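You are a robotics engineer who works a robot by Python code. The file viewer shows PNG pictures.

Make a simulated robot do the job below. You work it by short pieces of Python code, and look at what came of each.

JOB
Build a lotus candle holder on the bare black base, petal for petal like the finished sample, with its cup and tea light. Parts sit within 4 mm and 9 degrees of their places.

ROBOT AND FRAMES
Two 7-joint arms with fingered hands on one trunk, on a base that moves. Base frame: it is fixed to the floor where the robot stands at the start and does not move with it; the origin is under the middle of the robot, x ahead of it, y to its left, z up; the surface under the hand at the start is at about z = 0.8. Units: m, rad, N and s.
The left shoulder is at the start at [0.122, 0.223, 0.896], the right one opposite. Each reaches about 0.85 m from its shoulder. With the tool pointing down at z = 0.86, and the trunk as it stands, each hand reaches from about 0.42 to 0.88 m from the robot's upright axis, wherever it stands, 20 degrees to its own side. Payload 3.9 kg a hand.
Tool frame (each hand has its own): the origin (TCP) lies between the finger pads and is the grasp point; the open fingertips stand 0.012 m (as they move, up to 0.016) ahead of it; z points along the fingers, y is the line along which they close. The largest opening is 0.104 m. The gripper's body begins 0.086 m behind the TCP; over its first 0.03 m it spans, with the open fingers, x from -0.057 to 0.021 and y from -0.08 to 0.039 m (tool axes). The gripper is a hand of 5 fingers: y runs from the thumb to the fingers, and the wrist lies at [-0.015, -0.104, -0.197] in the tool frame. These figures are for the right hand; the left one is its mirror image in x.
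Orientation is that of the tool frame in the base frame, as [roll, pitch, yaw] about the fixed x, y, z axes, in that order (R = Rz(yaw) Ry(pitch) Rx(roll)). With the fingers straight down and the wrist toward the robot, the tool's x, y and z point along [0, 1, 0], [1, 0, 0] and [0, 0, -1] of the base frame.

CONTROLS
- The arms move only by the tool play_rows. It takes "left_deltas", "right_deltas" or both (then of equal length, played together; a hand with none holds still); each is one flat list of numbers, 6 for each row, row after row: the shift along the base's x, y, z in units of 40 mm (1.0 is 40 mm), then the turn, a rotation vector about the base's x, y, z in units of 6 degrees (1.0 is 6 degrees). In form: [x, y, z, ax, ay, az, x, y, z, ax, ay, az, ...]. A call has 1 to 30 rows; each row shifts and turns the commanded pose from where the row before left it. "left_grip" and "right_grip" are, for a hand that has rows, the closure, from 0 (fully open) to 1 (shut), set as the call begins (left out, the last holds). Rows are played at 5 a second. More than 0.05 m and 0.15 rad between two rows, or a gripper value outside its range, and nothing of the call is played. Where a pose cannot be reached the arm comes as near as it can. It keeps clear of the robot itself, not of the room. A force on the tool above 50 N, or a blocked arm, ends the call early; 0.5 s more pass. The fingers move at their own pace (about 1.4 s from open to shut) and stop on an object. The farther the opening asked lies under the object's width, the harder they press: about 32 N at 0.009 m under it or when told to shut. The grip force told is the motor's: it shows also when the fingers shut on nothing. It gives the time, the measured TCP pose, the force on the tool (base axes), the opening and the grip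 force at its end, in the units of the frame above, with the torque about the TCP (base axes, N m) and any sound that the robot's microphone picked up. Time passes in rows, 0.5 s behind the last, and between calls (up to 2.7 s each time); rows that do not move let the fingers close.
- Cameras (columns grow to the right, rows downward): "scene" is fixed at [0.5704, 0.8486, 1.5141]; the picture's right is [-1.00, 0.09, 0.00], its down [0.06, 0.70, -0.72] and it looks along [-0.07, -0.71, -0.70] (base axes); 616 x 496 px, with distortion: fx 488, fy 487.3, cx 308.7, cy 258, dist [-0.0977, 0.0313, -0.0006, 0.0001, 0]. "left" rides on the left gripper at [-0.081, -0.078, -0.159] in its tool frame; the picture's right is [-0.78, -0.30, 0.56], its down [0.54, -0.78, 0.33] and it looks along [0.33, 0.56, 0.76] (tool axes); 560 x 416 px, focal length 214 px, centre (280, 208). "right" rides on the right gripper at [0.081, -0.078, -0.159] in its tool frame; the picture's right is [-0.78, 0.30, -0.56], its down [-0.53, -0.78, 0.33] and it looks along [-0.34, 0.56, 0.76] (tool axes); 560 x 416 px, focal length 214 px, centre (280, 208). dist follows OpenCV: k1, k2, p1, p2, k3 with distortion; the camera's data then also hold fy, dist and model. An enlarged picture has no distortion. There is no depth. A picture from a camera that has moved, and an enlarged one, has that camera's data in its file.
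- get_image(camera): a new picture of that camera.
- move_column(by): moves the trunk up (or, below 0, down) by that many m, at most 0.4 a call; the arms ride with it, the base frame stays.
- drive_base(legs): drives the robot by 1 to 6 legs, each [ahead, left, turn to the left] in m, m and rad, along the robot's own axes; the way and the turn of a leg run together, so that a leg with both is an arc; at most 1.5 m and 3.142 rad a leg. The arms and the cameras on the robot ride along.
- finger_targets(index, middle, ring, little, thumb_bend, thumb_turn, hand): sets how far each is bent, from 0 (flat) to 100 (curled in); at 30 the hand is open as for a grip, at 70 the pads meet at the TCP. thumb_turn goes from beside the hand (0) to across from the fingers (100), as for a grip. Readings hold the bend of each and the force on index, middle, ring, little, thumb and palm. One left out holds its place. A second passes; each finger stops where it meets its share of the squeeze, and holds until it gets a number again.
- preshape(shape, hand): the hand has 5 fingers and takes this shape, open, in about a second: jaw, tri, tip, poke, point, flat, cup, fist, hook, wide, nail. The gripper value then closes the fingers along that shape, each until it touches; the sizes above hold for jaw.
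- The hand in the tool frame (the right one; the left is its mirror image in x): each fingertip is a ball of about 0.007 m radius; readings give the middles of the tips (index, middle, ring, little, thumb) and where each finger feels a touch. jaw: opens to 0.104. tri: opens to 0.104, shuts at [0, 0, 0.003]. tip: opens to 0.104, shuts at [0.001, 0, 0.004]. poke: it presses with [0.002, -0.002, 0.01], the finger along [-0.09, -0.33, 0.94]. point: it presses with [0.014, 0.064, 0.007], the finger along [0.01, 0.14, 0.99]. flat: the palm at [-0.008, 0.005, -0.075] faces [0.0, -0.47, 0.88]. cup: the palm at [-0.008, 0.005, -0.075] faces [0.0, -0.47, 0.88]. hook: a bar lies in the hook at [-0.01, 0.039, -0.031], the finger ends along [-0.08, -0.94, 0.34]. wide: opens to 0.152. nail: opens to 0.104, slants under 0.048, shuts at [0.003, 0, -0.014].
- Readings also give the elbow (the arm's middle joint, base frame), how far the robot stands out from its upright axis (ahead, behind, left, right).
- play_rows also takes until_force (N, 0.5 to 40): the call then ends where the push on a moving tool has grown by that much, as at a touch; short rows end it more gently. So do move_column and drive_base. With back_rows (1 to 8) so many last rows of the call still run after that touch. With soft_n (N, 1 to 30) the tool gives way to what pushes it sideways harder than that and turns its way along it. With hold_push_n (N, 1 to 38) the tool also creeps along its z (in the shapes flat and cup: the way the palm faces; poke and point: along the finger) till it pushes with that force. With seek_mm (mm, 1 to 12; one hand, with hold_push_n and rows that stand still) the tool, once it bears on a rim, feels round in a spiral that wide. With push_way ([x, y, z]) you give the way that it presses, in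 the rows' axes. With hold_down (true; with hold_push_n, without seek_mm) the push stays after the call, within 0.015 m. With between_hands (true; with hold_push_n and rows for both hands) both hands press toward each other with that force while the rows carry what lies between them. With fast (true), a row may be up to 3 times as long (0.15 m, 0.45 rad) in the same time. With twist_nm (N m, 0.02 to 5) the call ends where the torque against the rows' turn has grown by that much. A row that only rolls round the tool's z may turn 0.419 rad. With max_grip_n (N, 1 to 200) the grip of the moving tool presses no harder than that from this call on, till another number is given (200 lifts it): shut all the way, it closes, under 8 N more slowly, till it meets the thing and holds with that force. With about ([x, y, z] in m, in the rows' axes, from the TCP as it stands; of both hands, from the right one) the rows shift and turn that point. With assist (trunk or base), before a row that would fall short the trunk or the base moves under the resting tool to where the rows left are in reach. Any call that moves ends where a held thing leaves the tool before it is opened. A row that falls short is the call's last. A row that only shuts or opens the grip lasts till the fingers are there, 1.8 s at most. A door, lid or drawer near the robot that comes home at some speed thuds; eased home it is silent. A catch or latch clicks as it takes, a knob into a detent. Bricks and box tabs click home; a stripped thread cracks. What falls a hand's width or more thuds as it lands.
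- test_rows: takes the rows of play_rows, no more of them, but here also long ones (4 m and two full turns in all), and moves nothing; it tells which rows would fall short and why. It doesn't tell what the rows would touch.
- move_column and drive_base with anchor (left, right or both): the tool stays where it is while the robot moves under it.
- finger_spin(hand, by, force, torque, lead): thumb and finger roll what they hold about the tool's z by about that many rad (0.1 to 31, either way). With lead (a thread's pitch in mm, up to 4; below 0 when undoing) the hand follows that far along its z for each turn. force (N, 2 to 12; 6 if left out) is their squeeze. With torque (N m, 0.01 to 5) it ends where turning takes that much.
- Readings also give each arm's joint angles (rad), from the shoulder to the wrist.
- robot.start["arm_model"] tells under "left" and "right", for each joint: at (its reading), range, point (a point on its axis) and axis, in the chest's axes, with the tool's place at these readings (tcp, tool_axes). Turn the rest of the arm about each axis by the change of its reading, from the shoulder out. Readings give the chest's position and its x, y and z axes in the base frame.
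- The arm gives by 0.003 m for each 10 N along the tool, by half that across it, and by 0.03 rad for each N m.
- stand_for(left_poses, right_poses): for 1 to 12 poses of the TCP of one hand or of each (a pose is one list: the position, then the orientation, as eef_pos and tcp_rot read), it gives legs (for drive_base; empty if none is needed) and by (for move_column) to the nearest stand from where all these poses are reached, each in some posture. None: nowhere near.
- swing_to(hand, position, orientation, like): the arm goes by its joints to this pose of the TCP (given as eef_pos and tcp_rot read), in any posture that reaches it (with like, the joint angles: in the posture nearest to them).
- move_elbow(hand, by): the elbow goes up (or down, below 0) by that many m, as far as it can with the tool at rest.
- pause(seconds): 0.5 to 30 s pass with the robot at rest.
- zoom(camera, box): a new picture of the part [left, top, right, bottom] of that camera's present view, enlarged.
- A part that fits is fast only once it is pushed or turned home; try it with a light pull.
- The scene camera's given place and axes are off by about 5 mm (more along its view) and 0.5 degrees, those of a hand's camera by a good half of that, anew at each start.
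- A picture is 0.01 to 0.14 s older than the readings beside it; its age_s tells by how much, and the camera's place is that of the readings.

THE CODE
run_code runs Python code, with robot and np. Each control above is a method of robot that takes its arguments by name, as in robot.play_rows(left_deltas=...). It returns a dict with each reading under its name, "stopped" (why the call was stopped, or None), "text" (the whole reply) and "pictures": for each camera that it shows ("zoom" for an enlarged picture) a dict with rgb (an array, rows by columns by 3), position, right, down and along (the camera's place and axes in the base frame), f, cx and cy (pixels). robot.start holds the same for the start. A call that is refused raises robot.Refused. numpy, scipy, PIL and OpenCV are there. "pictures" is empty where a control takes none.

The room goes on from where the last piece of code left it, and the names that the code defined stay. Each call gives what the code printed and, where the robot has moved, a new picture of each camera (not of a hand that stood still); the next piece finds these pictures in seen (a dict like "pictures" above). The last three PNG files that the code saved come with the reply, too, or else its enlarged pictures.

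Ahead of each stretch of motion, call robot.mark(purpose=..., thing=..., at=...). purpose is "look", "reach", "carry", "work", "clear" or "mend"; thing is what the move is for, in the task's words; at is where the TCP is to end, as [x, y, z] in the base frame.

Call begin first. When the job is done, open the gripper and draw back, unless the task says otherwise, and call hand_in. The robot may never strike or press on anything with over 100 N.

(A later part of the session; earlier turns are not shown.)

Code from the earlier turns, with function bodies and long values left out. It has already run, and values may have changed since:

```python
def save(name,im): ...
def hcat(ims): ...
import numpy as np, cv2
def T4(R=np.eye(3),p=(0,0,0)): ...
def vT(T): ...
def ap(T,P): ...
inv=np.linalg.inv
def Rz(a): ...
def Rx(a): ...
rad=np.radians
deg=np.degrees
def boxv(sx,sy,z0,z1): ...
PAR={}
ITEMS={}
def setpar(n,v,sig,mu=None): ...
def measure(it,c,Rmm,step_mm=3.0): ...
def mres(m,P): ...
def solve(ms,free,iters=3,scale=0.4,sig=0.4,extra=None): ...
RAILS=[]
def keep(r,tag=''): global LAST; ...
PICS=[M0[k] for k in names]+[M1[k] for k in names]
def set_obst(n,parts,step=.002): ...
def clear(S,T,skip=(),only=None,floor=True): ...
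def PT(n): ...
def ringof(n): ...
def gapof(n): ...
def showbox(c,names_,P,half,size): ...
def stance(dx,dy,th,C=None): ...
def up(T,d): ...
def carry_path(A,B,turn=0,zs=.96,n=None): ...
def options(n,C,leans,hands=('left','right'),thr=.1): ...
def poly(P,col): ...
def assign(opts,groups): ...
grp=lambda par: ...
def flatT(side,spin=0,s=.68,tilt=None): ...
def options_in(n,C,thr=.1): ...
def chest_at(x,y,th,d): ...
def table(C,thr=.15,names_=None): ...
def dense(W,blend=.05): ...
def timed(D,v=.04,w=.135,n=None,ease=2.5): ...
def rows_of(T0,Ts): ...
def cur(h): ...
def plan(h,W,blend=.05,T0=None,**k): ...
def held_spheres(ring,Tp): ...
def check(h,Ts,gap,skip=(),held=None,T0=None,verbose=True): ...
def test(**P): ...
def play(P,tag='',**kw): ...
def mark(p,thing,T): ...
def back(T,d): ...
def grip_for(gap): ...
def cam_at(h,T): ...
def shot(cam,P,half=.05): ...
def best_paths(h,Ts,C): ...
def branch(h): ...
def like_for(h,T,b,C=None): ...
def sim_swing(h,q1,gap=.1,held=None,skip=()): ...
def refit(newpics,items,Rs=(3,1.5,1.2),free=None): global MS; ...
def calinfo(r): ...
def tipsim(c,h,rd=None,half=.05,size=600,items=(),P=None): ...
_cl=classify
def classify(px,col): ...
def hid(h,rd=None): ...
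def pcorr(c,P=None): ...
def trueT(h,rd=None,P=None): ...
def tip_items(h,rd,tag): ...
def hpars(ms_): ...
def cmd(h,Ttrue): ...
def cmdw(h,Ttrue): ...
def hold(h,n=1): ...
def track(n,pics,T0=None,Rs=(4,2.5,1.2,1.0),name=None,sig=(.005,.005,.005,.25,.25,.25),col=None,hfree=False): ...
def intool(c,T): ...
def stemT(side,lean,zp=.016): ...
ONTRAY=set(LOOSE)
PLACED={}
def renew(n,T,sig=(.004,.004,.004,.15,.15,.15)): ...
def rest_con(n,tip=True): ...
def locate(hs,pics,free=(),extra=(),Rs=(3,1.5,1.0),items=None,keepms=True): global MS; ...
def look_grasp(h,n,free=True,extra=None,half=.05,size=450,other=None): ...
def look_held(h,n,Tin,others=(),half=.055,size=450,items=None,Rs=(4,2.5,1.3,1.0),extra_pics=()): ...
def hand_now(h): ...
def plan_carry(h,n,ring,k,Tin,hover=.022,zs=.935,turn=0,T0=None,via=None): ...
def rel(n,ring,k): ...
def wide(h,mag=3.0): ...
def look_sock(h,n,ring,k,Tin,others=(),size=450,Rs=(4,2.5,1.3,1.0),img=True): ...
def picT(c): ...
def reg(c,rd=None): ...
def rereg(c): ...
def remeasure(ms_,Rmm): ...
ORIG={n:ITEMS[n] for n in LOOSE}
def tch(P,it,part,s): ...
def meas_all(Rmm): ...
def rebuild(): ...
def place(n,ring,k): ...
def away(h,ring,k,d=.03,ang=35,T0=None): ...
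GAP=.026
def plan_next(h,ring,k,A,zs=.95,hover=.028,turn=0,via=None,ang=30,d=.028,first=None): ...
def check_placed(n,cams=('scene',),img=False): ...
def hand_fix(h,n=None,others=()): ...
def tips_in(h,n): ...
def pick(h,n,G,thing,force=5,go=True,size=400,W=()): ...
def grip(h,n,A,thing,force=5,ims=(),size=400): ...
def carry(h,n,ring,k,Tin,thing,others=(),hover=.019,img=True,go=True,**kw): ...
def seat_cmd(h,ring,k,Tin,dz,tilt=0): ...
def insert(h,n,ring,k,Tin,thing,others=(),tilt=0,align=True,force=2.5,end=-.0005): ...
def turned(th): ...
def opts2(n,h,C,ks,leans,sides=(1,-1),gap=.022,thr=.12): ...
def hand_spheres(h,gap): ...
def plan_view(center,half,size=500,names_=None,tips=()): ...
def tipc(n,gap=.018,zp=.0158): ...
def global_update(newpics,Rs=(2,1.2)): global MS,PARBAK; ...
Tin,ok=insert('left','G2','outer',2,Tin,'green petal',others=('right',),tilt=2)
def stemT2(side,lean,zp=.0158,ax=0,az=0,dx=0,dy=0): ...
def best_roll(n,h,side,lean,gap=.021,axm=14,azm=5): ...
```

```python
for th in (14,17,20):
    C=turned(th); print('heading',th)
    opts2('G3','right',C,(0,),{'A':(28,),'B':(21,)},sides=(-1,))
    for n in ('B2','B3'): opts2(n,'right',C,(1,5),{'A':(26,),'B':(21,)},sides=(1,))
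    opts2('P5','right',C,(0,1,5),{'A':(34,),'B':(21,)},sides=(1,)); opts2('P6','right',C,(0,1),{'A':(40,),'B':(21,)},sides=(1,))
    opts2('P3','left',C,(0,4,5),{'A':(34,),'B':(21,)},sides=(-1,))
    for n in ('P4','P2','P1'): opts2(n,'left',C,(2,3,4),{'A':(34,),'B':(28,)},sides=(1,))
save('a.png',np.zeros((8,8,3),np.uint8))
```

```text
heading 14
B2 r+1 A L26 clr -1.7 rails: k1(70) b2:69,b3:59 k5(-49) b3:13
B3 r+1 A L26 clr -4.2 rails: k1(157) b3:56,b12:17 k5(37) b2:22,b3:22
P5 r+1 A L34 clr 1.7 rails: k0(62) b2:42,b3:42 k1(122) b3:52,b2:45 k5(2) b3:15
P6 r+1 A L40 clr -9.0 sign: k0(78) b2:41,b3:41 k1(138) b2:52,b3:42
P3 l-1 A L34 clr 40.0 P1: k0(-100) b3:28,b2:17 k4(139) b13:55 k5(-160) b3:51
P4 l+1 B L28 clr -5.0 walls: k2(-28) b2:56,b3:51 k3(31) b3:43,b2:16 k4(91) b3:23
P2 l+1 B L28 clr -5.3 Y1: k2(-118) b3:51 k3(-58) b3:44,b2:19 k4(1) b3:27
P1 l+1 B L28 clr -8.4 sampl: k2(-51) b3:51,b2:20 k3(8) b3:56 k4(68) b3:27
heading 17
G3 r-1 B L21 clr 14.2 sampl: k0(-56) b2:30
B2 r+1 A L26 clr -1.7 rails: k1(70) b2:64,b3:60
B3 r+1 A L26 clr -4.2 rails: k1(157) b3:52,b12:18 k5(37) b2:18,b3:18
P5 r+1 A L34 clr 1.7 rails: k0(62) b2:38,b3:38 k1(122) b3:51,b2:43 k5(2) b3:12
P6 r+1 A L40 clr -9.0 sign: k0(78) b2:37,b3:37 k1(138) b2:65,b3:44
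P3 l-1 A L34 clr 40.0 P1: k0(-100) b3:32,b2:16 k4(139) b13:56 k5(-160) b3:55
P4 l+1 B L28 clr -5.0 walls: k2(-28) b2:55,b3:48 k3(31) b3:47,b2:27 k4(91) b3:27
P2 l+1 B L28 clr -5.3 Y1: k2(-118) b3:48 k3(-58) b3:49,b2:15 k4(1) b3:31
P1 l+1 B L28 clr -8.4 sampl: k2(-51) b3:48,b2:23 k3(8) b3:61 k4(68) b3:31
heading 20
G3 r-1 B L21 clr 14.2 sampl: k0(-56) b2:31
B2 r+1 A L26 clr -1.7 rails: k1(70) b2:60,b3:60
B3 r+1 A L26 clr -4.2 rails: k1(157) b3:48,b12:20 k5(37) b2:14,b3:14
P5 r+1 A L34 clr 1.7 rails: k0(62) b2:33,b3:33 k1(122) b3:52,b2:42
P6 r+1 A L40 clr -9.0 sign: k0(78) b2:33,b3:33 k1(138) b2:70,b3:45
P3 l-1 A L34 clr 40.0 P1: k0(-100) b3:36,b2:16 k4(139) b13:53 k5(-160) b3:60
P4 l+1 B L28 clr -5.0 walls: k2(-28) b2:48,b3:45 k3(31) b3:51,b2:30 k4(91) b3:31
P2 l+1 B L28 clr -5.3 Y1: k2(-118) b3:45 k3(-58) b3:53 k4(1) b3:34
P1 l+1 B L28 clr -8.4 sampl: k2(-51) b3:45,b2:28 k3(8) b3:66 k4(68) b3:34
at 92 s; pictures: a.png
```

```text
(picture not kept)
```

```python
GP4=stemT2(1,rad(28),.0155,rad(-13)); A=PT('P4')@GP4
P=plan_next('left','outer',2,A,zs=.95,hover=.11); t_=test(left=P); print(t_[:200])
assert t_.startswith('every')
mark('clear','green petal',P[-1]); r=play({'left':P},'release+park',left_grip=grip_for(GAP))
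G=stemT(1,rad(27),.0158); A=PT('B3')@G; H=up(A,.028)
mark('reach','blue petal',H)
r=keep(robot.preshape(shape='tip',hand='right'),'tip')
P=plan('right',[up(A,.14),H],blend=.08); check('right',P,.06); t_=test(right=P); print(t_[:200])
assert t_.startswith('every')
r=play({'right':P},'reach B3',right_grip=grip_for(.027)); print(r['right_fingertips'])
ims=check_placed('G2',('scene',))
pics=hand_fix('right','B3')
save('a.png',hcat(ims+[tipsim(c,'right',half=.05,items=['B3']+RAILS[8:10],size=500,P=ap(PT('B3'),[0,0,.03])) for c in pics if c is not None]))
```

```text
yaw turn 68
left rows 14 hand clear 8.7 G2 @0.5 | margin 0.33
every row is in reach
left fingertips at the last pose, as now bent (base frame): [[0.395, 0.43, 0.926], [0.371, 0.43, 0.986], [0.381, 0.436, 1.0], [0.388, 0.439, 1.01], [0.383, 0.452, 0.93]]
release+park left at [0.3886 0.442  0.9315] err [-0.4  1.8 -1.6] mm [-0.1  0.  -0.3] deg F [0.1, 0.9, 0.4] w 0.0263 gf 0.0 ff [0. 0.] q [ 1.43  1.7  -1.4   2.19  1.69 -0.82 -1.  ]
    left joints allow a turn about the tool's z of: [3.316, -1.047] / stops so far: 1
right rows 14 hand clear 20.4 B2 @14.0 | margin 0.30
every row is in reach
right fingertips at the last pose, as now bent (base frame): [[0.666, -0.118, 0.853], [0.607, -0.152, 0.893], [0.607, -0.171, 0.895], [0.607, -0.184, 0.895], [0.549, -0.136, 0.84
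reach B3 right at [ 0.6084 -0.1282  0.8526] err [-0.3 -1.9 -0.4] mm [-0.  -0.1  0.2] deg F [-0.2, -0.2, -0.2] w 0.0269 gf 0.1 ff [0. 0.] q [ 1.37  1.06 -1.54  1.81 -2.09  0.7  -2.12]
    right joints allow a turn about the tool's z of: [5.76, -0.175] / stops so far: 1
[[-0.0002, 0.0192, 0.004], [-0.0092, -0.0037, -0.0455], [-0.0247, -0.007, -0.0553], [-0.036, -0.0068, -0.061], [0.0, -0.0224, 0.0038]]
seated [('scene', 61, 0.04)] G2 vs seat: pos (out,side,up) [-0.58 -0.29 -0.03] mm rot [-0.2  3.9  0.6] deg
hand right res 0.11 n 749 off [ 0.5  0.8 -0.2] sd [0.04 0.04 0.07] [('B3', 'r', 39, 0.14), ('ight_0', 's', 15, 0.08), ('ight_4', 's', 10, 0.14)]
at 102 s; pictures: scene, right, left, a.png
```

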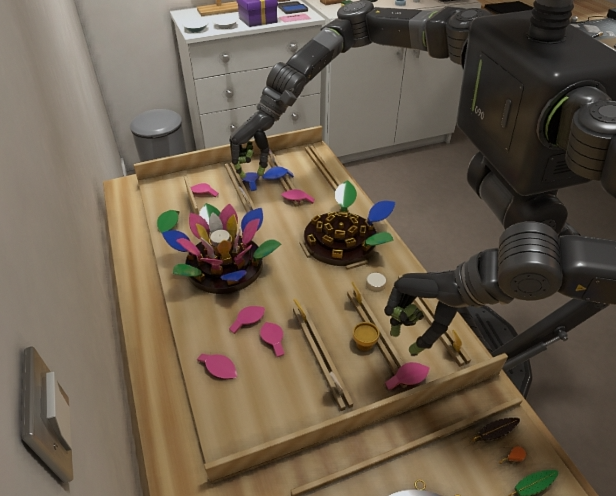

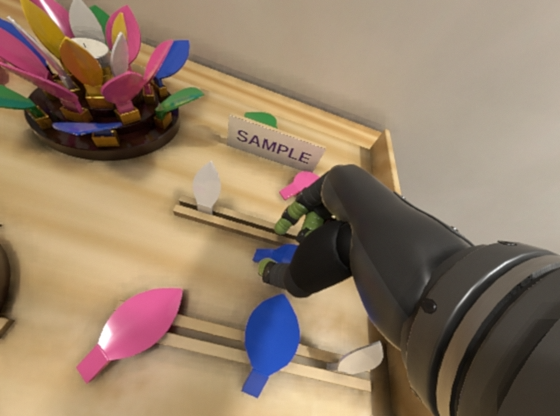

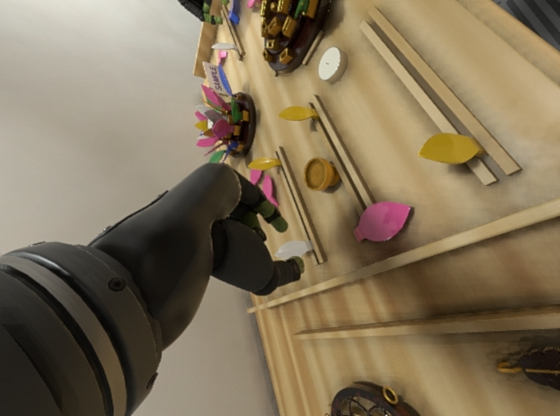

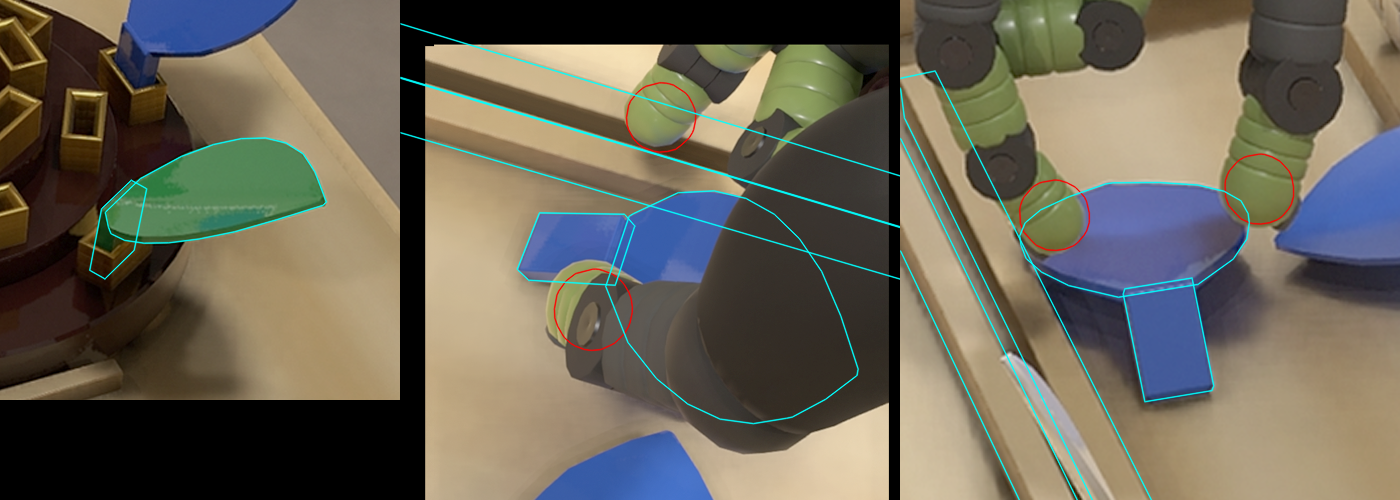

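```python
setpar('rl',[0,0,0,.008,.010,.0068,.1087],[.003,.003,.01,.001,.001,.001,.002])
def railT(P): return T4(Rz(rad(15.4)+P['rl'][2]),np.r_[P['base'][:2],P['tray']])@T4(p=(P['rl'][0],P['rl'][1],0))
for xi in range(3):
    for sy in (-1,1):
        for sx in (-1,1):
            n='rail%d%d%d'%(xi,sy,sx)
            ITEMS[n].update(deps=['rl'],stepk=2,fn=lambda P,xi=xi,sy=sy,sx=sx:[ap(railT(P),boxv(P['rl'][3],.217,0,P['rl'][4])+[.04+(xi-1)*P['rl'][6]+sx*P['rl'][5],sy*.2525,0])])
for n in RAILS: ITEMS[n]['occ']=RAILS+list(ONTRAY)
WRb=wide('right',4.0); WLb=wide('left',4.0)
for Rmm in (2.5,1.5,1.0):
    m2=[m for m in (measure(ITEMS[n],c,Rmm) for n in RAILS for c in PICS+[WRb]) if m]; r=solve(m2,['rl'],2,scale=Rmm/4,extra=[]); print(r[:2],PAR['rl'])
hand_fix('left'); global_update([WRb,WLb]); hand_fix('right','B3')
for n in PLACED: check_placed(n)
print('stem corners',ap(inv(railT(PAR)),ITEMS['B3']['fn'](PAR)[0]).round(4).tolist(),'rail edge',.04+PAR['rl'][6]-PAR['rl'][5]-PAR['rl'][3]/2)
save('a.png',hcat([showbox(c,RAILS,ap(PT('B3'),[0,0,.02]),.04,450) for c in pics]))
```

```text
(np.float64(0.5604144087584947), 2717) [ 0.0001 -0.0002 -0.0013  0.0076  0.0108  0.0067  0.1095]
(np.float64(0.19591884983016739), 2637) [ 0.     -0.0006 -0.0016  0.0074  0.0107  0.0067  0.1098]
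(np.float64(0.16983463365090526), 2702) [ 0.     -0.0008 -0.0017  0.0074  0.0106  0.0068  0.1098]
hand left res 0.20 n 740 off [-1.6  1.4 -1.2] sd [0.07 0.07 0.11] []
global 0.102 new 0.103 (1442)
scene [-3.25  1.26  1.48] [0.015 0.486 0.573] [0.62 0.47 0.8 ]
left [-0.98  2.33 -0.7 ] [-0.037 -0.248  0.194] [0.36 0.32 0.46]
right [ 1.14  5.85 -3.1 ] [ 0.318 -0.26   0.211] [0.36 0.35 0.48]
base [0.4258 0.0863 0.8093 0.2671] [0.0003 0.0002 0.0005 0.0009]
tray [0.8093] [0.0005]
hand right res 0.09 n 745 off [ 0.3  0.5 -0.1] sd [0.04 0.04 0.07] [('B3', 'r', 39, 0.13), ('ight_0', 's', 15, 0.1), ('ight_4', 's', 10, 0.1)]
seated [('scene', 52, 0.07)] G1 vs seat: pos (out,side,up) [-0.67 -0.16  0.28] mm rot [ 0.5  3.7 -0. ] deg
seated [('scene', 79, 0.05)] B1 vs seat: pos (out,side,up) [-0.25  0.32  0.18] mm rot [ 2.5  3.8 -0.2] deg
seated [('scene', 59, 0.04)] G2 vs seat: pos (out,side,up) [-0.65 -0.26 -0.13] mm rot [-0.3  3.9  0.7] deg
stem corners [[0.1138, -0.2377, 0.0034], [0.1277, -0.2391, 0.0034], [0.1135, -0.2409, -0.0001], [0.1273, -0.2423, -0.0001], [0.1122, -0.2543, 0.0187], [0.126, -0.2556, 0.0187], [0.1118, -0.2575, 0.0152], [0.1257, -0.2589, 0.0152]] rail edge 0.13934306995698448
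at 102 s; pictures: a.png
```

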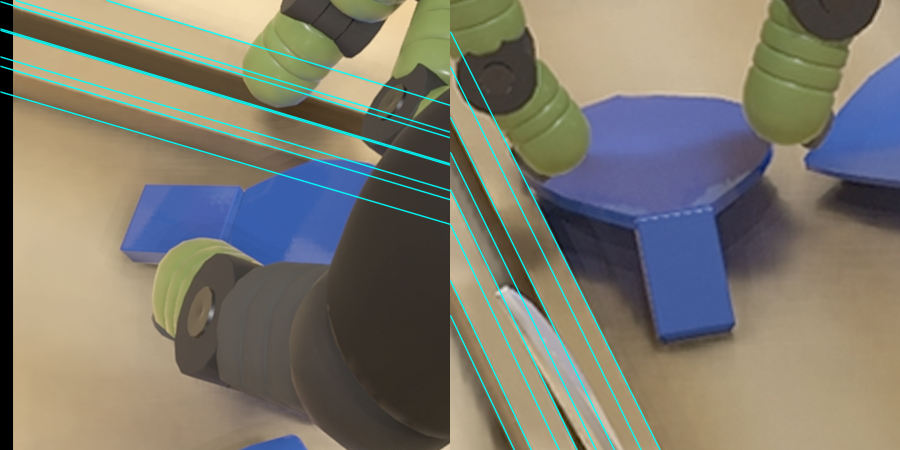

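```python
G=stemT(1,rad(27),.0158); A0=PT('B3')@G
def with_index_at(h,A,tx,hz):
    p=ap(inv(railT(PAR)),ap(A,LAST[h+'_fingertips'][0])); T=A.copy(); T[:3,3]+=railT(PAR)[:3,:3]@[tx-p[0],0,hz-p[2]]; return T
mark('reach','blue petal',A0)
r=play({'right':plan('right',[cmdw('right',up(A0,.014))],v=.008)+[cmdw('right',up(A0,.014))]},'lower',right_grip=grip_for(.019)); print(r['right_fingertips'])
hand_fix('right','B3')
W=[with_index_at('right',A0,.1342,.0195),with_index_at('right',A0,.1337,.016),with_index_at('right',A0,.132,.0137),with_index_at('right',A0,.1308,.0127)]
r=play({'right':[cmdw('right',w) for w in W]},'ease in',until_force=3)
def refind(h,n,rest=True,tip=True,others=()):
    ONTRAY.discard(n); hand_fix(h); ONTRAY.add(n); T_old=PT(n).copy()
    renew(n,T_old,(.004,.004,.004,.12,.12,.12)); it=ITEMS[n]
    pics=[shot(c,ap(PT(n),[.012,0,.025]),.05) for c in (h,'scene')+tuple(others)]
    for Rmm in (6,4,2.5,1.3,1):
        m1=[m for m in (measure(it,c,Rmm,2) for c in pics if c is not None) if m and len(m['I'])>=6]
        solve(m1,[it['name']],3,scale=Rmm/4,extra=[rest_con(n,tip)] if rest else [])
    d=vT(inv(T_old)@PT(n)); print(n,'moved',(d[:3]*1000).round(1),deg(d[3:]).round(1),'tips',tips_in(h,n).round(1).tolist(),[(m['c']['name'],len(m['I']),round(float(np.median(abs(mres(m,PAR)))),2)) for m in m1])
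    set_obst(n,it['fn'](PAR))
    save('a.png',hcat([tipsim(c,h,half=.04,items=[n],size=400,P=ap(PT(n),[.005,0,.022])) for c in pics if c is not None]))
refind('right','B3')
```

```text
lower right at [ 0.609  -0.1268  0.8397] err [0.8 0.1 1.1] mm [ 0.   0.1 -0.3] deg F [0.1, -0.5, 0.2] w 0.0197 gf 0.0 ff [0. 0.] q [ 1.34  1.05 -1.54  1.8  -2.13  0.68 -2.08]
    right joints allow a turn about the tool's z of: [5.76, -0.175] / stops so far: 1
[[0.0014, 0.0161, 0.0039], [-0.0093, -0.0038, -0.0462], [-0.025, -0.0072, -0.0559], [-0.0376, -0.0078, -0.062], [0.0001, -0.0167, 0.0034]]
hand right res 0.09 n 648 off [ 0.  -0.  -0.5] sd [0.04 0.05 0.07] [('B3', 'r', 34, 0.13), ('ight_0', 's', 14, 0.64), ('ight_4', 's', 10, 0.29)]
ease in right at [ 0.6029 -0.1286  0.8238] err [-0.2 -0.7 -0.3] mm [ 0.  -0.   0.2] deg F [0.3, -0.4, -0.8] w 0.0198 gf 0.1 ff [0.1 0. ] q [ 1.3   1.06 -1.55  1.81 -2.17  0.65 -2.07]
    right joints allow a turn about the tool's z of: [5.76, -0.175] / stops so far: 1
hand right res 0.10 n 437 off [ 1.2  0.4 -0.3] sd [0.04 0.06 0.08] []
B3 moved [ 0.1 -1.8  0.4] [ 1.4  0.2 -1.3] tips [[-0.2, 14.0, 15.1], [0.8, -19.1, 15.1]] [('right', 24, 0.21), ('scene', 13, 0.78)]
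at 105 s; pictures: scene, right, a.png
```

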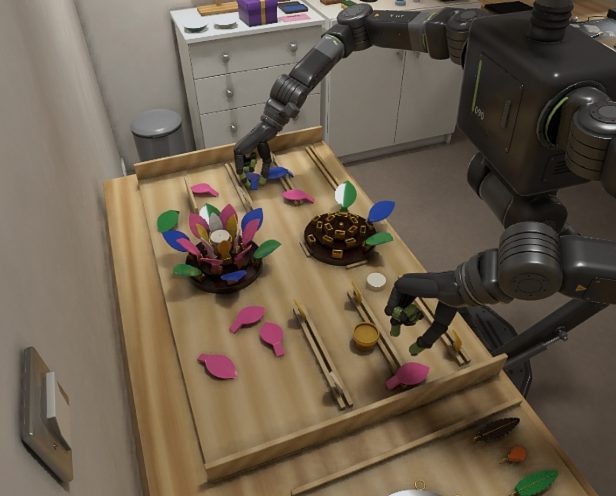

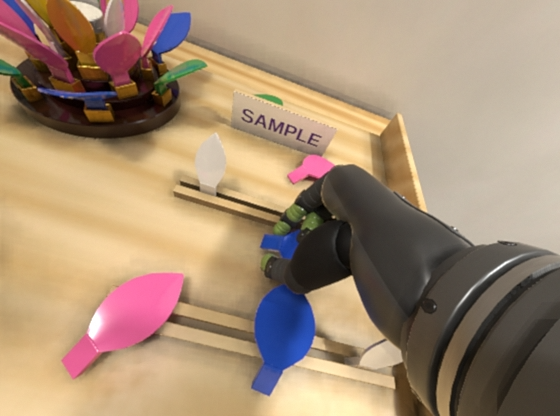

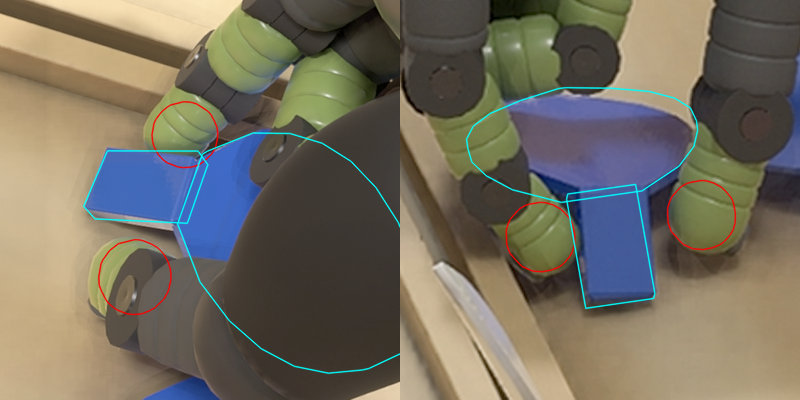

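```python
T=PT('B3').copy(); renew('B3',T@T4(p=(0,-.001,0)))
refind('right','B3',rest=False)
print(ap(inv(railT(PAR)),ITEMS['B3']['fn'](PAR)[0]).round(4).tolist(),LAST['right_fingertips'])
pics=[shot(c,ap(PT('B3'),[.008,0,.022]),.045) for c in ('right','scene')]
save('a.png',hcat([tipsim(c,'right',half=.03,items=['B3'],size=600,P=ap(PT('B3'),[.003,0,.02])) for c in pics]))
```

```text
hand right res 0.10 n 438 off [ 1.2  0.4 -0.3] sd [0.04 0.06 0.08] []
B3 moved [-1.2  0.9  1. ] [ 5.1  1.5 10.1] tips [[3.2, 14.9, 12.9], [-1.7, -17.8, 15.8]] [('right', 19, 0.08), ('scene', 27, 0.08)]
[[0.1117, -0.238, 0.0038], [0.1253, -0.2391, 0.0064], [0.1121, -0.2412, 0.0003], [0.1257, -0.2423, 0.0029], [0.1075, -0.2547, 0.0185], [0.1211, -0.2558, 0.0211], [0.1079, -0.2579, 0.015], [0.1215, -0.259, 0.0176]] [[-0.0002, 0.0164, 0.0037], [-0.0093, -0.0038, -0.0462], [-0.025, -0.0072, -0.0559], [-0.0376, -0.0078, -0.062], [0.0001, -0.0167, 0.0034]]
at 105 s; pictures: a.png
```

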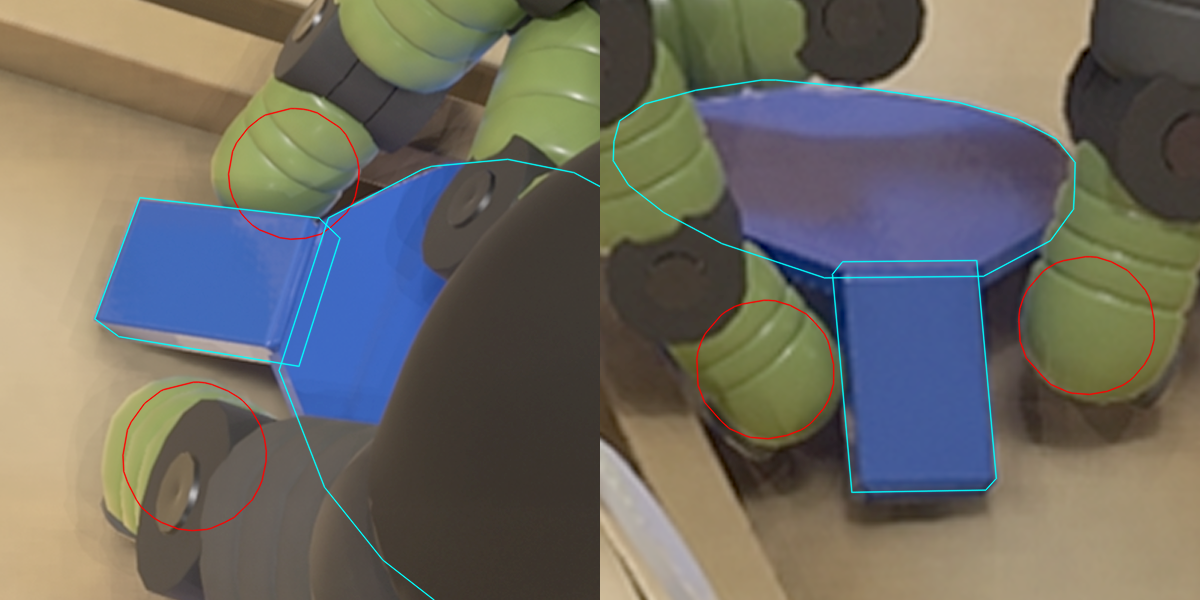

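```python
Rr=railT(PAR)[:3,:3]; T=cur('right')
def sh(T,v): T=T.copy(); T[:3,3]+=Rr@np.array(v); return T
P=[sh(T,v) for v in ([-.0005,.002,-.0008],[-.003,.003,-.0018],[-.0055,.003,-.002],[-.0055,.003,-.002],[-.003,.002,-.001],[-.0005,.001,-.0003])]
mark('mend','blue petal',P[-1]); r=play({'right':P},'nudge',until_force=4)
renew('B3',ORIG['B3']['T'](PAR)@T4(Rx(rad(3)),(0,-.006,0)))
refind('right','B3',rest=False)
print(ap(inv(railT(PAR)),ITEMS['B3']['fn'](PAR)[0]).round(4).tolist())
```

```text
nudge right at [ 0.6025 -0.1251  0.8238] err [0.3 2.7 0.3] mm [0. 0. 0.] deg F [-0.2, -1.1, 0.1] w 0.0199 gf 0.1 ff [0.1 0. ] q [ 1.3   1.05 -1.55  1.81 -2.18  0.65 -2.07]
    right joints allow a turn about the tool's z of: [5.76, -0.175] / stops so far: 1
hand right res 0.09 n 442 off [-0.5 -0.3 -0.7] sd [0.04 0.06 0.08] []
B3 moved [-0.1 -1.9  0.5] [-7.9  0.9  3. ] tips [[0.1, 17.9, 15.6], [-1.4, -15.0, 12.0]] [('right', 26, 0.03), ('scene', 27, 0.09)]
[[0.1058, -0.2379, 0.0039], [0.1197, -0.2379, 0.0036], [0.1057, -0.2411, 0.0003], [0.1196, -0.2411, 0.0001], [0.106, -0.2547, 0.019], [0.1199, -0.2547, 0.0187], [0.106, -0.2579, 0.0154], [0.1199, -0.2579, 0.0152]]
at 107 s; pictures: scene, a.png
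```

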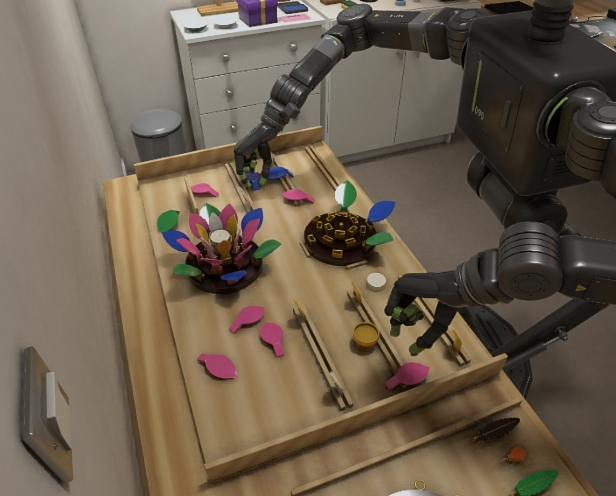

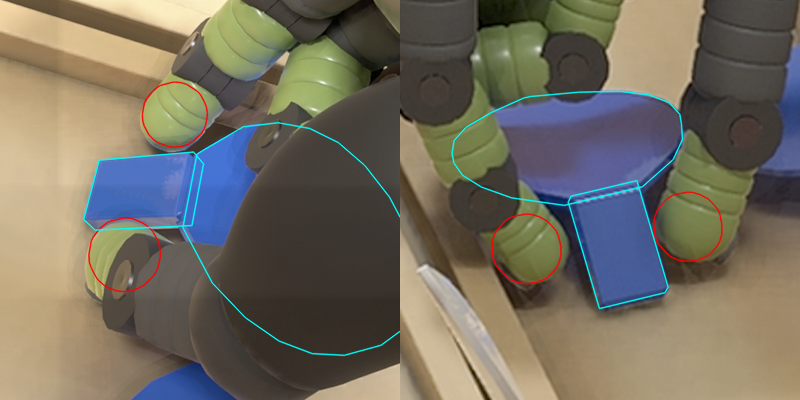

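```python
G=stemT(1,rad(27),.0152); A=cmdw('right',PT('B3')@G)
mark('reach','blue petal',A); r=play({'right':plan('right',[A],v=.002,w=.05)},'centre',until_force=4)
refind('right','B3',rest=True)
A=cmdw('right',PT('B3')@G); e=np.linalg.norm(A[:3,3]-cur('right')[:3,3]); print(e)
if e<.0025: Tin=grip('right','B3',A,'blue petal')
```

```text
centre right at [ 0.6013 -0.1285  0.8248] err [-1.2 -1.9  0.8] mm [-0.  -0.1 -0.2] deg F [-0.3, 0.3, -0.4] w 0.0199 gf 0.0 ff [0. 0.] q [ 1.33  1.05 -1.57  1.75 -1.97  0.6  -2.3 ]
    right joints allow a turn about the tool's z of: [5.934, -0.175] / stops so far: 1
hand right res 0.11 n 483 off [0.1 0.5 0.6] sd [0.04 0.06 0.08] []
B3 moved [ 0.2  0.1 -0.1] [ 0.7 -0.7  0.9] tips [[0.8, 16.7, 15.6], [0.3, -16.4, 15.0]] [('right', 20, 0.02), ('scene', 29, 0.11)]
0.0008389986167900218
grip right at [ 0.6013 -0.1269  0.824 ] err [-0.5  0.9 -0.9] mm [0.2 0.1 0.2] deg F [-0.4, 0.3, 0.3] w 0.0115 gf 4.8 ff [4.6 4.5] q [ 1.33  1.06 -1.57  1.76 -2.    0.59 -2.29]
    right joints allow a turn about the tool's z of: [5.76, -0.175] / stops so far: 1
[[0.001, 0.007, 0.0039], None, None, None, [-0.0001, -0.0072, 0.0031]]
hand right res 0.10 n 489 off [ 0.   1.2 -0.4] sd [0.04 0.06 0.08] []
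petal moved [-1.4  0.7  0.1] [-1.3  1.   1.6] tips [[-0.2, 12.8, 14.1], [1.0, -13.0, 13.7]] [('right', 17, 0.04), ('scene', 27, 0.07)]
at 110 s; pictures: scene, right, a.png
```

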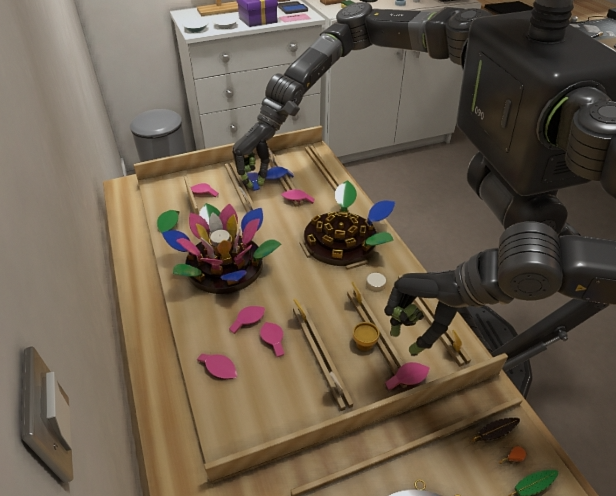

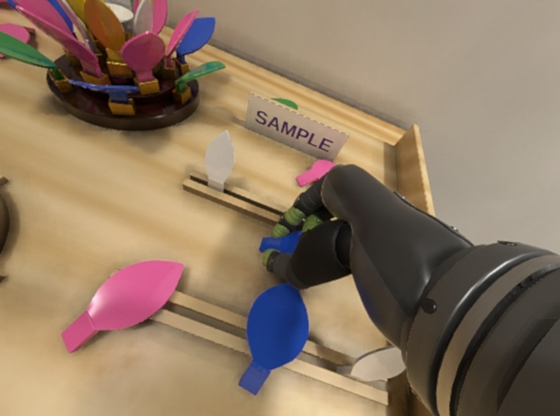

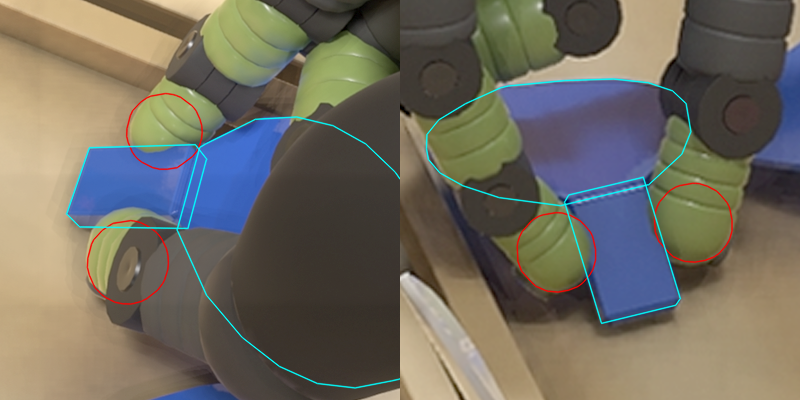

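```python
Tin=carry('right','B3','outer',5,Tin,'blue petal',zs=.91)
```

```text
lean at socket 28.0 yaw turn 30 seated clearance [(np.float64(-2.3), 'base'), (np.float64(4.9), 'base')]
right rows 12 hand clear 8.7 rails @0.5 | held clear 7.9 base @12.0 | margin 0.29
carry right at [0.4737 0.0411 0.8632] err [ 2.4  0.6 -1.2] mm [-0.2  0.   0.1] deg F [0.7, 0.1, 0.0] w 0.0114 gf 5.3 ff [4.4 4.5] q [ 1.56  0.41 -1.82  2.2  -2.63  1.54 -2.05]
    right joints allow a turn about the tool's z of: [5.236, -0.873] / stops so far: 1
[[0.0012, 0.0069, 0.0048], None, None, None, [0.0003, -0.0065, 0.0023]]
hands [('right', 726, [0.8, -0.0, -1.6])] petal [('scene', 41, 0.05), ('right', 9, 0.03)] sd [0.62 0.96 0.47]
in-hand change [ 0.   0.3 -0.9] [ 0.4  1.9 -0.4] tips in petal [[-0.8, 12.5, 14.9], [0.6, -13.2, 14.7]]
B3 vs seat: pos (out,side,up) [-0.76  1.37 17.59] mm rot [ 0.2  1.6 -0.4] deg
at 113 s; pictures: scene, right, a.png
```

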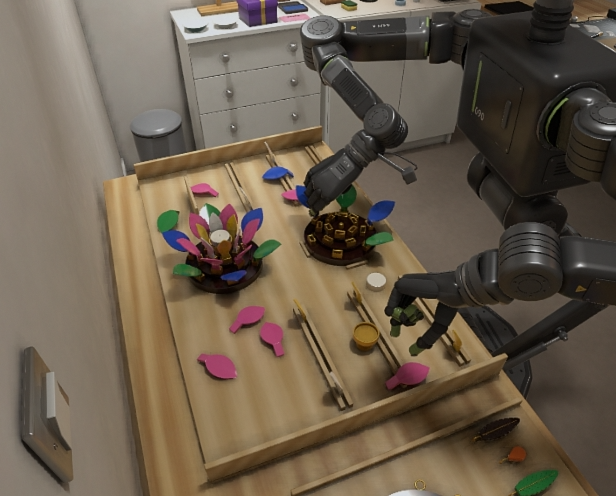

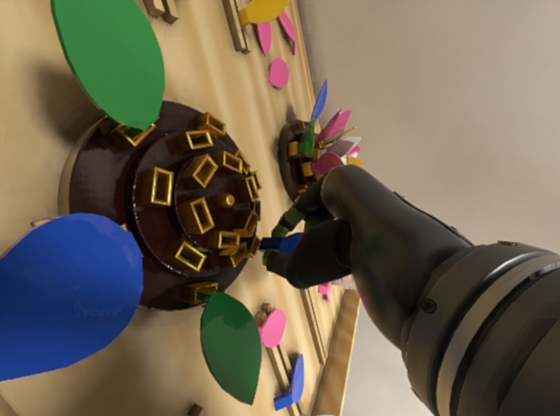

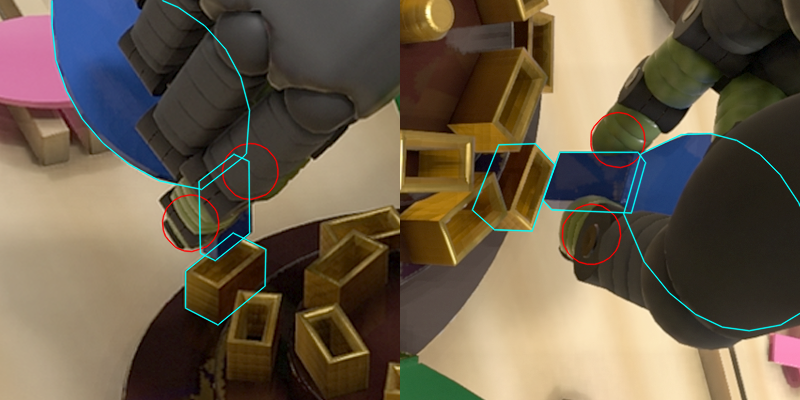

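```python
def classify(px,col):
    px=np.clip(px,0,255).astype(np.float32); sh_=px.shape[:-1]; hsv=cv2.cvtColor(px.reshape(-1,1,3)/255,cv2.COLOR_RGB2HSV).reshape(*sh_,3); h,s,v=hsv[...,0],hsv[...,1],hsv[...,2]
    if col=='tip': return (h>58)&(h<102)&(s>.3)&(v>.1)
    if col=='blue': return (h>205)&(h<270)&(s>.27)&(v>.06)
    if col=='green': return (h>103)&(h<175)&(s>.3)&(v>.06)
    if col=='pink': return (h>305)&(h<354)&(s>.3)&(v>.2)
    if col=='hand': return ((s<.27)&(v<.36))|((h>60)&(h<100)&(s>.3))
    return _cl(px,col)
Tin,ok=insert('right','B3','outer',5,Tin,'blue petal',tilt=1); print(ok)
```

```text
seated clearance [(np.float64(-2.5), 'base'), (np.float64(5.9), 'base')]
align right at [0.4722 0.0386 0.8614] err [-0.9 -1.2  2. ] mm [-0.2 -0.1 -0.5] deg F [-0.5, 0.5, 0.8] w 0.0117 gf 5.3 ff [4.3 4.3] q [ 1.55  0.41 -1.84  2.2  -2.65  1.54 -2.04]
    right joints allow a turn about the tool's z of: [5.236, -0.873] / stops so far: 1
hands [('right', 702, [0.8, 1.4, 0.7])] petal [('scene', 50, 0.04), ('right', 22, 0.04)] sd [0.2 0.2 0.2]
in-hand change [-1.3 -0.2  0.3] [ 0.8  1.4 -3. ] tips in petal [[-0.5, 12.9, 14.4], [0.8, -12.0, 14.7]]
B3 vs seat: pos (out,side,up) [-0.16 -0.13 14.09] mm rot [ 0.9  2.5 -3.4] deg
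STOPPED insert stopped in row 7 (right hand): the force on the tool changed by as much as was asked; the commanded pose now lies on the row's line, as far along as the tool got
insert right at [0.4719 0.0407 0.848 ] err [-0.3  1.5  1.2] mm [0.3 0.1 0.3] deg F [0.4, 1.1, 0.4] w 0.0124 gf 4.9 ff [5.3 4.1] q [ 1.54  0.41 -1.87  2.19 -2.68  1.5  -2.08]
    right joints allow a turn about the tool's z of: [0.698, -0.873] / stops so far: 1 / stopped in row 7 (right hand): the force on the tool changed by as much as was asked; the commanded pose now lies on the row's line, as far along as the tool got
hands [('right', 665, [-0.3, 0.0, 0.3])] petal [('scene', 40, 0.06), ('right', 11, 0.05)] sd [0.62 0.88 0.43]
in-hand change [-0.1  0.3  0.4] [ 0.5 -0.7 -0.7] tips in petal [[-0.4, 12.7, 14.0], [0.4, -11.9, 15.1]]
B3 vs seat: pos (out,side,up) [-0.61 -0.29  1.93] mm rot [ 0.3  0.2 -0.5] deg
True
at 116 s; pictures: scene, right, a.png
```

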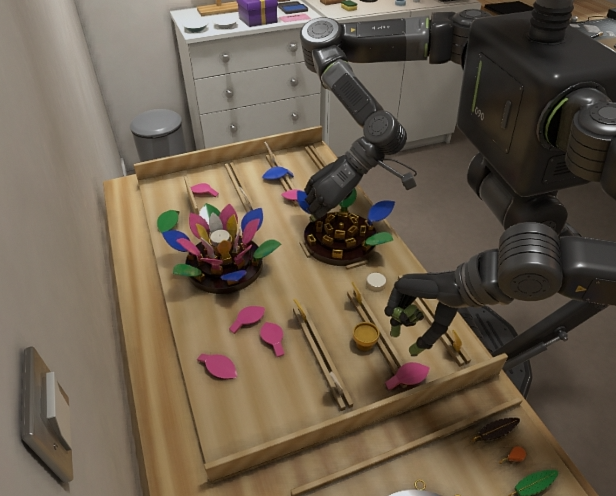

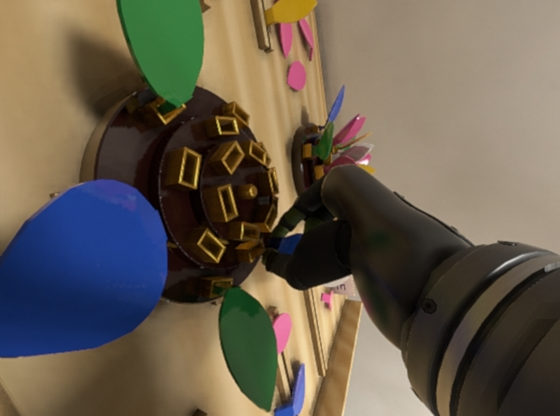

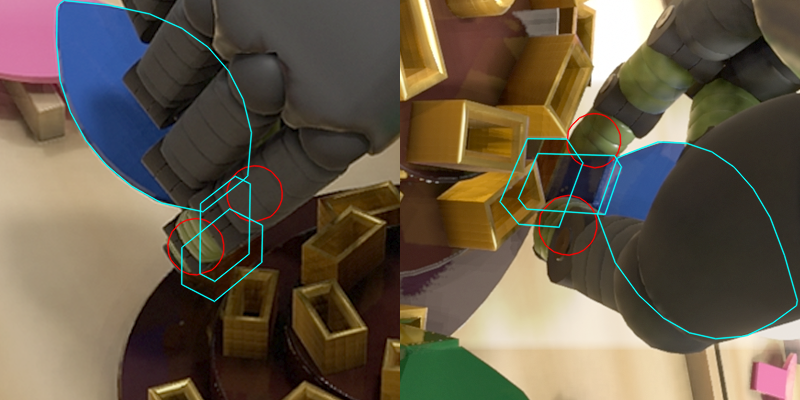

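```python
G=stemT(-1,rad(22),.0155); A=PT('G3')@G
x,y,th=LAST['robot x, y, heading']; dth=rad(18)-th
Rb=T4(p=(x,y,0))@T4(Rz(dth))@T4(p=(-x,-y,0))
Hh=up(A,.15); Hh[:3,3]+=[-.07,-.02,0]; Hpre=inv(Rb)@Hh; print(Hpre[:3,3])
P=plan_next('right','outer',5,Hpre,zs=.975,hover=0); t_=test(right=P); print(t_[:200])
for t in np.linspace(0,1,5): print(clear(hand_spheres('right',.026),T4(p=(x,y,0))@T4(Rz(dth*t))@T4(p=(-x,-y,0))@Hpre))
assert t_.startswith('every')
mark('reach','green petal',P[-1]); r=play({'right':P},'release+rise',right_grip=grip_for(.025))
ims=check_placed('B3')
mark('reach','green petal',Hh)
r=keep(robot.drive_base(legs=[[0,0,float(dth)]],anchor='left'),'turn'); print(r['robot x, y, heading'],r['left_eef_pos'],r['right_eef_pos'])
P=plan('right',[up(A,.10),up(A,.028)],blend=.05,v=.03); check('right',P,.026); print(test(right=P+[A])[:200])
save('a.png',hcat(ims))
```

```text
[ 0.6903 -0.1869  0.9744]
yaw turn -78
right rows 14 hand clear 4.1 B3 @0.5 | margin 0.27
every row is in reach
right fingertips at the last pose, as now bent (base frame): [[0.7, -0.195, 0.97], [0.695, -0.171, 1.028], [0.686, -0.181, 1.042], [0.681, -0.187, 1.051], [0.679, -0.182, 0.971]]
(np.float64(0.15400228832575913), 'tray')
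(np.float64(0.15400228832575913), 'tray')
(np.float64(0.15400228832575913), 'tray')
(np.float64(0.15400228832575902), 'tray')
(np.float64(0.15400228832575913), 'tray')
release+rise right at [ 0.6891 -0.1904  0.9724] err [-1.2 -3.5 -2. ] mm [-0.3 -0.2  0.1] deg F [0.3, -0.1, -0.7] w 0.0264 gf 0.0 ff [0.1 0. ] q [ 1.73  0.5  -1.64  1.26 -2.26  1.8  -1.97]
    right joints allow a turn about the tool's z of: [1.047, -0.873] / stops so far: 1
seated [('scene', 83, 0.07)] B3 vs seat: pos (out,side,up) [-0.45  0.25  0.08] mm rot [ 0.6  3.7 -0.2] deg
[0.0501, 0.0252, 0.321] [0.3877, 0.4406, 0.9306] [0.7196, -0.0612, 0.9722]
right rows 8 hand clear 17.4 sign @8.0 | margin 0.30
every row is in reach
right fingertips at the last pose, as now bent (base frame): [[0.807, -0.047, 0.822], [0.787, -0.026, 0.871], [0.78, -0.036, 0.886], [0.777, -0.042, 0.897], [0.769, -0.034, 0.823
at 124 s; pictures: scene, right, a.png
```

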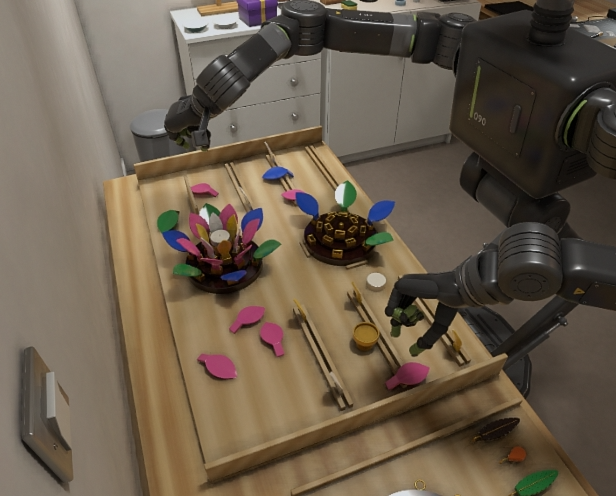

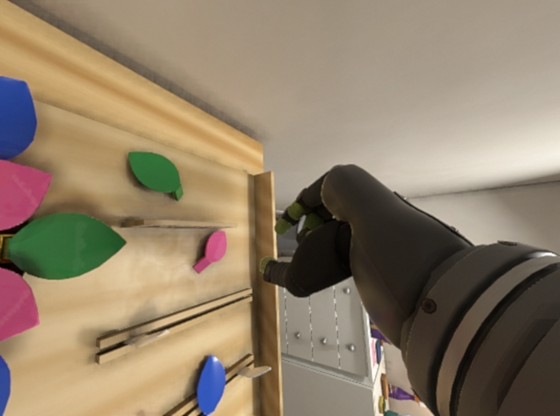

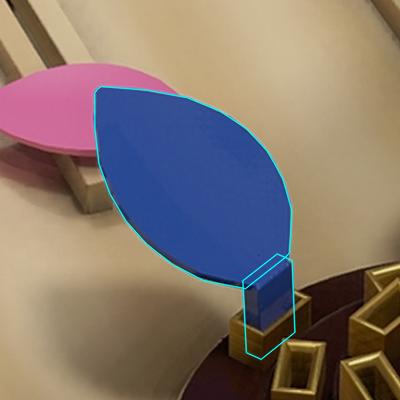

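```python
hand_fix('right'); global_update([wide('right',4.0)])
A=PT('G3')@G
P=plan('right',[cmdw('right',up(A,.10)),cmdw('right',up(A,.028))],blend=.05,v=.03); check('right',P,.026)
mark('reach','green petal',A); r=play({'right':P},'reach G3',until_force=None) if False else play({'right':P},'reach G3')
hand_fix('right','G3')
Tin=pick('right','G3',G,'green petal')
```

```text
hand right res 0.14 n 317 off [-1.8 -0.5 -0.8] sd [0.08 0.08 0.09] []
global 0.103 new 0.109 (310)
scene [-3.18  1.28  1.76] [0.016 0.486 0.573] [0.59 0.45 0.76]
left [-0.97  2.32 -0.6 ] [-0.037 -0.247  0.193] [0.35 0.32 0.43]
right [ 1.13  5.78 -3.02] [ 0.315 -0.263  0.206] [0.36 0.33 0.44]
base [0.4257 0.0864 0.8093 0.2671] [0.0003 0.0002 0.0005 0.0008]
tray [0.8093] [0.0005]
right rows 8 hand clear 15.8 G3 @8.0 | margin 0.30
reach G3 right at [ 0.7898 -0.0391  0.852 ] err [-0.6 -1.2  0.9] mm [ 0.1 -0.  -0. ] deg F [-0.1, -0.5, -0.2] w 0.0264 gf 0.1 ff [0. 0.] q [ 1.53  0.2  -1.7   0.6  -2.31  1.42 -2.1 ]
    right joints allow a turn about the tool's z of: [0.175, -0.698] / stops so far: 1
hand right res 0.11 n 204 off [-0.6  0.1  0.2] sd [0.07 0.08 0.11] [('G3', 'r', 73, 0.09), ('ight_4', 's', 8, 0.79)]
right rows 5 hand clear 3.6 G3 @5.0 | margin 0.45
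descend right at [ 0.7903 -0.039   0.8253] err [ 0.8 -0.8  1. ] mm [-0.  -0.  -0.1] deg F [0.3, -0.9, -0.5] w 0.0264 gf 0.0 ff [0. 0.] q [ 1.48  0.17 -1.72  0.54 -2.32  1.37 -2.08]
    right joints allow a turn about the tool's z of: [0.175, -0.698] / stops so far: 1
hand right res 0.08 n 148 off [ 0.3 -1.5  0. ] sd [0.09 0.12 0.16] [('G3', 'r', 58, 0.1)]
tips [[-0.2, -20.1, 16.3], [-0.7, 19.6, 16.8]]
left to go 1.0 mm
grip right at [ 0.7904 -0.0381  0.8231] err [-0.4  1.5 -1.6] mm [ 0.1  0.2 -0.1] deg F [0.7, 1.1, 0.3] w 0.0093 gf 5.2 ff [5.  4.9] q [ 1.48  0.16 -1.71  0.5  -2.31  1.36 -2.1 ]
    right joints allow a turn about the tool's z of: [0.175, -0.698] / stops so far: 1
[[0.0005, 0.0063, 0.004], None, None, None, [-0.0004, -0.008, 0.0032]]
hand right res 0.06 n 56 off [-1.  -0.3 -0.5] sd [0.12 0.15 0.2 ] []
petal moved [0.1 0.8 0.2] [1.7 0.3 1.2] tips [[1.3, -10.9, 15.8], [1.2, 12.3, 14.5]] [('right', 41, 0.08), ('scene', 29, 0.09)]
at 129 s; pictures: scene, right, a.png
```

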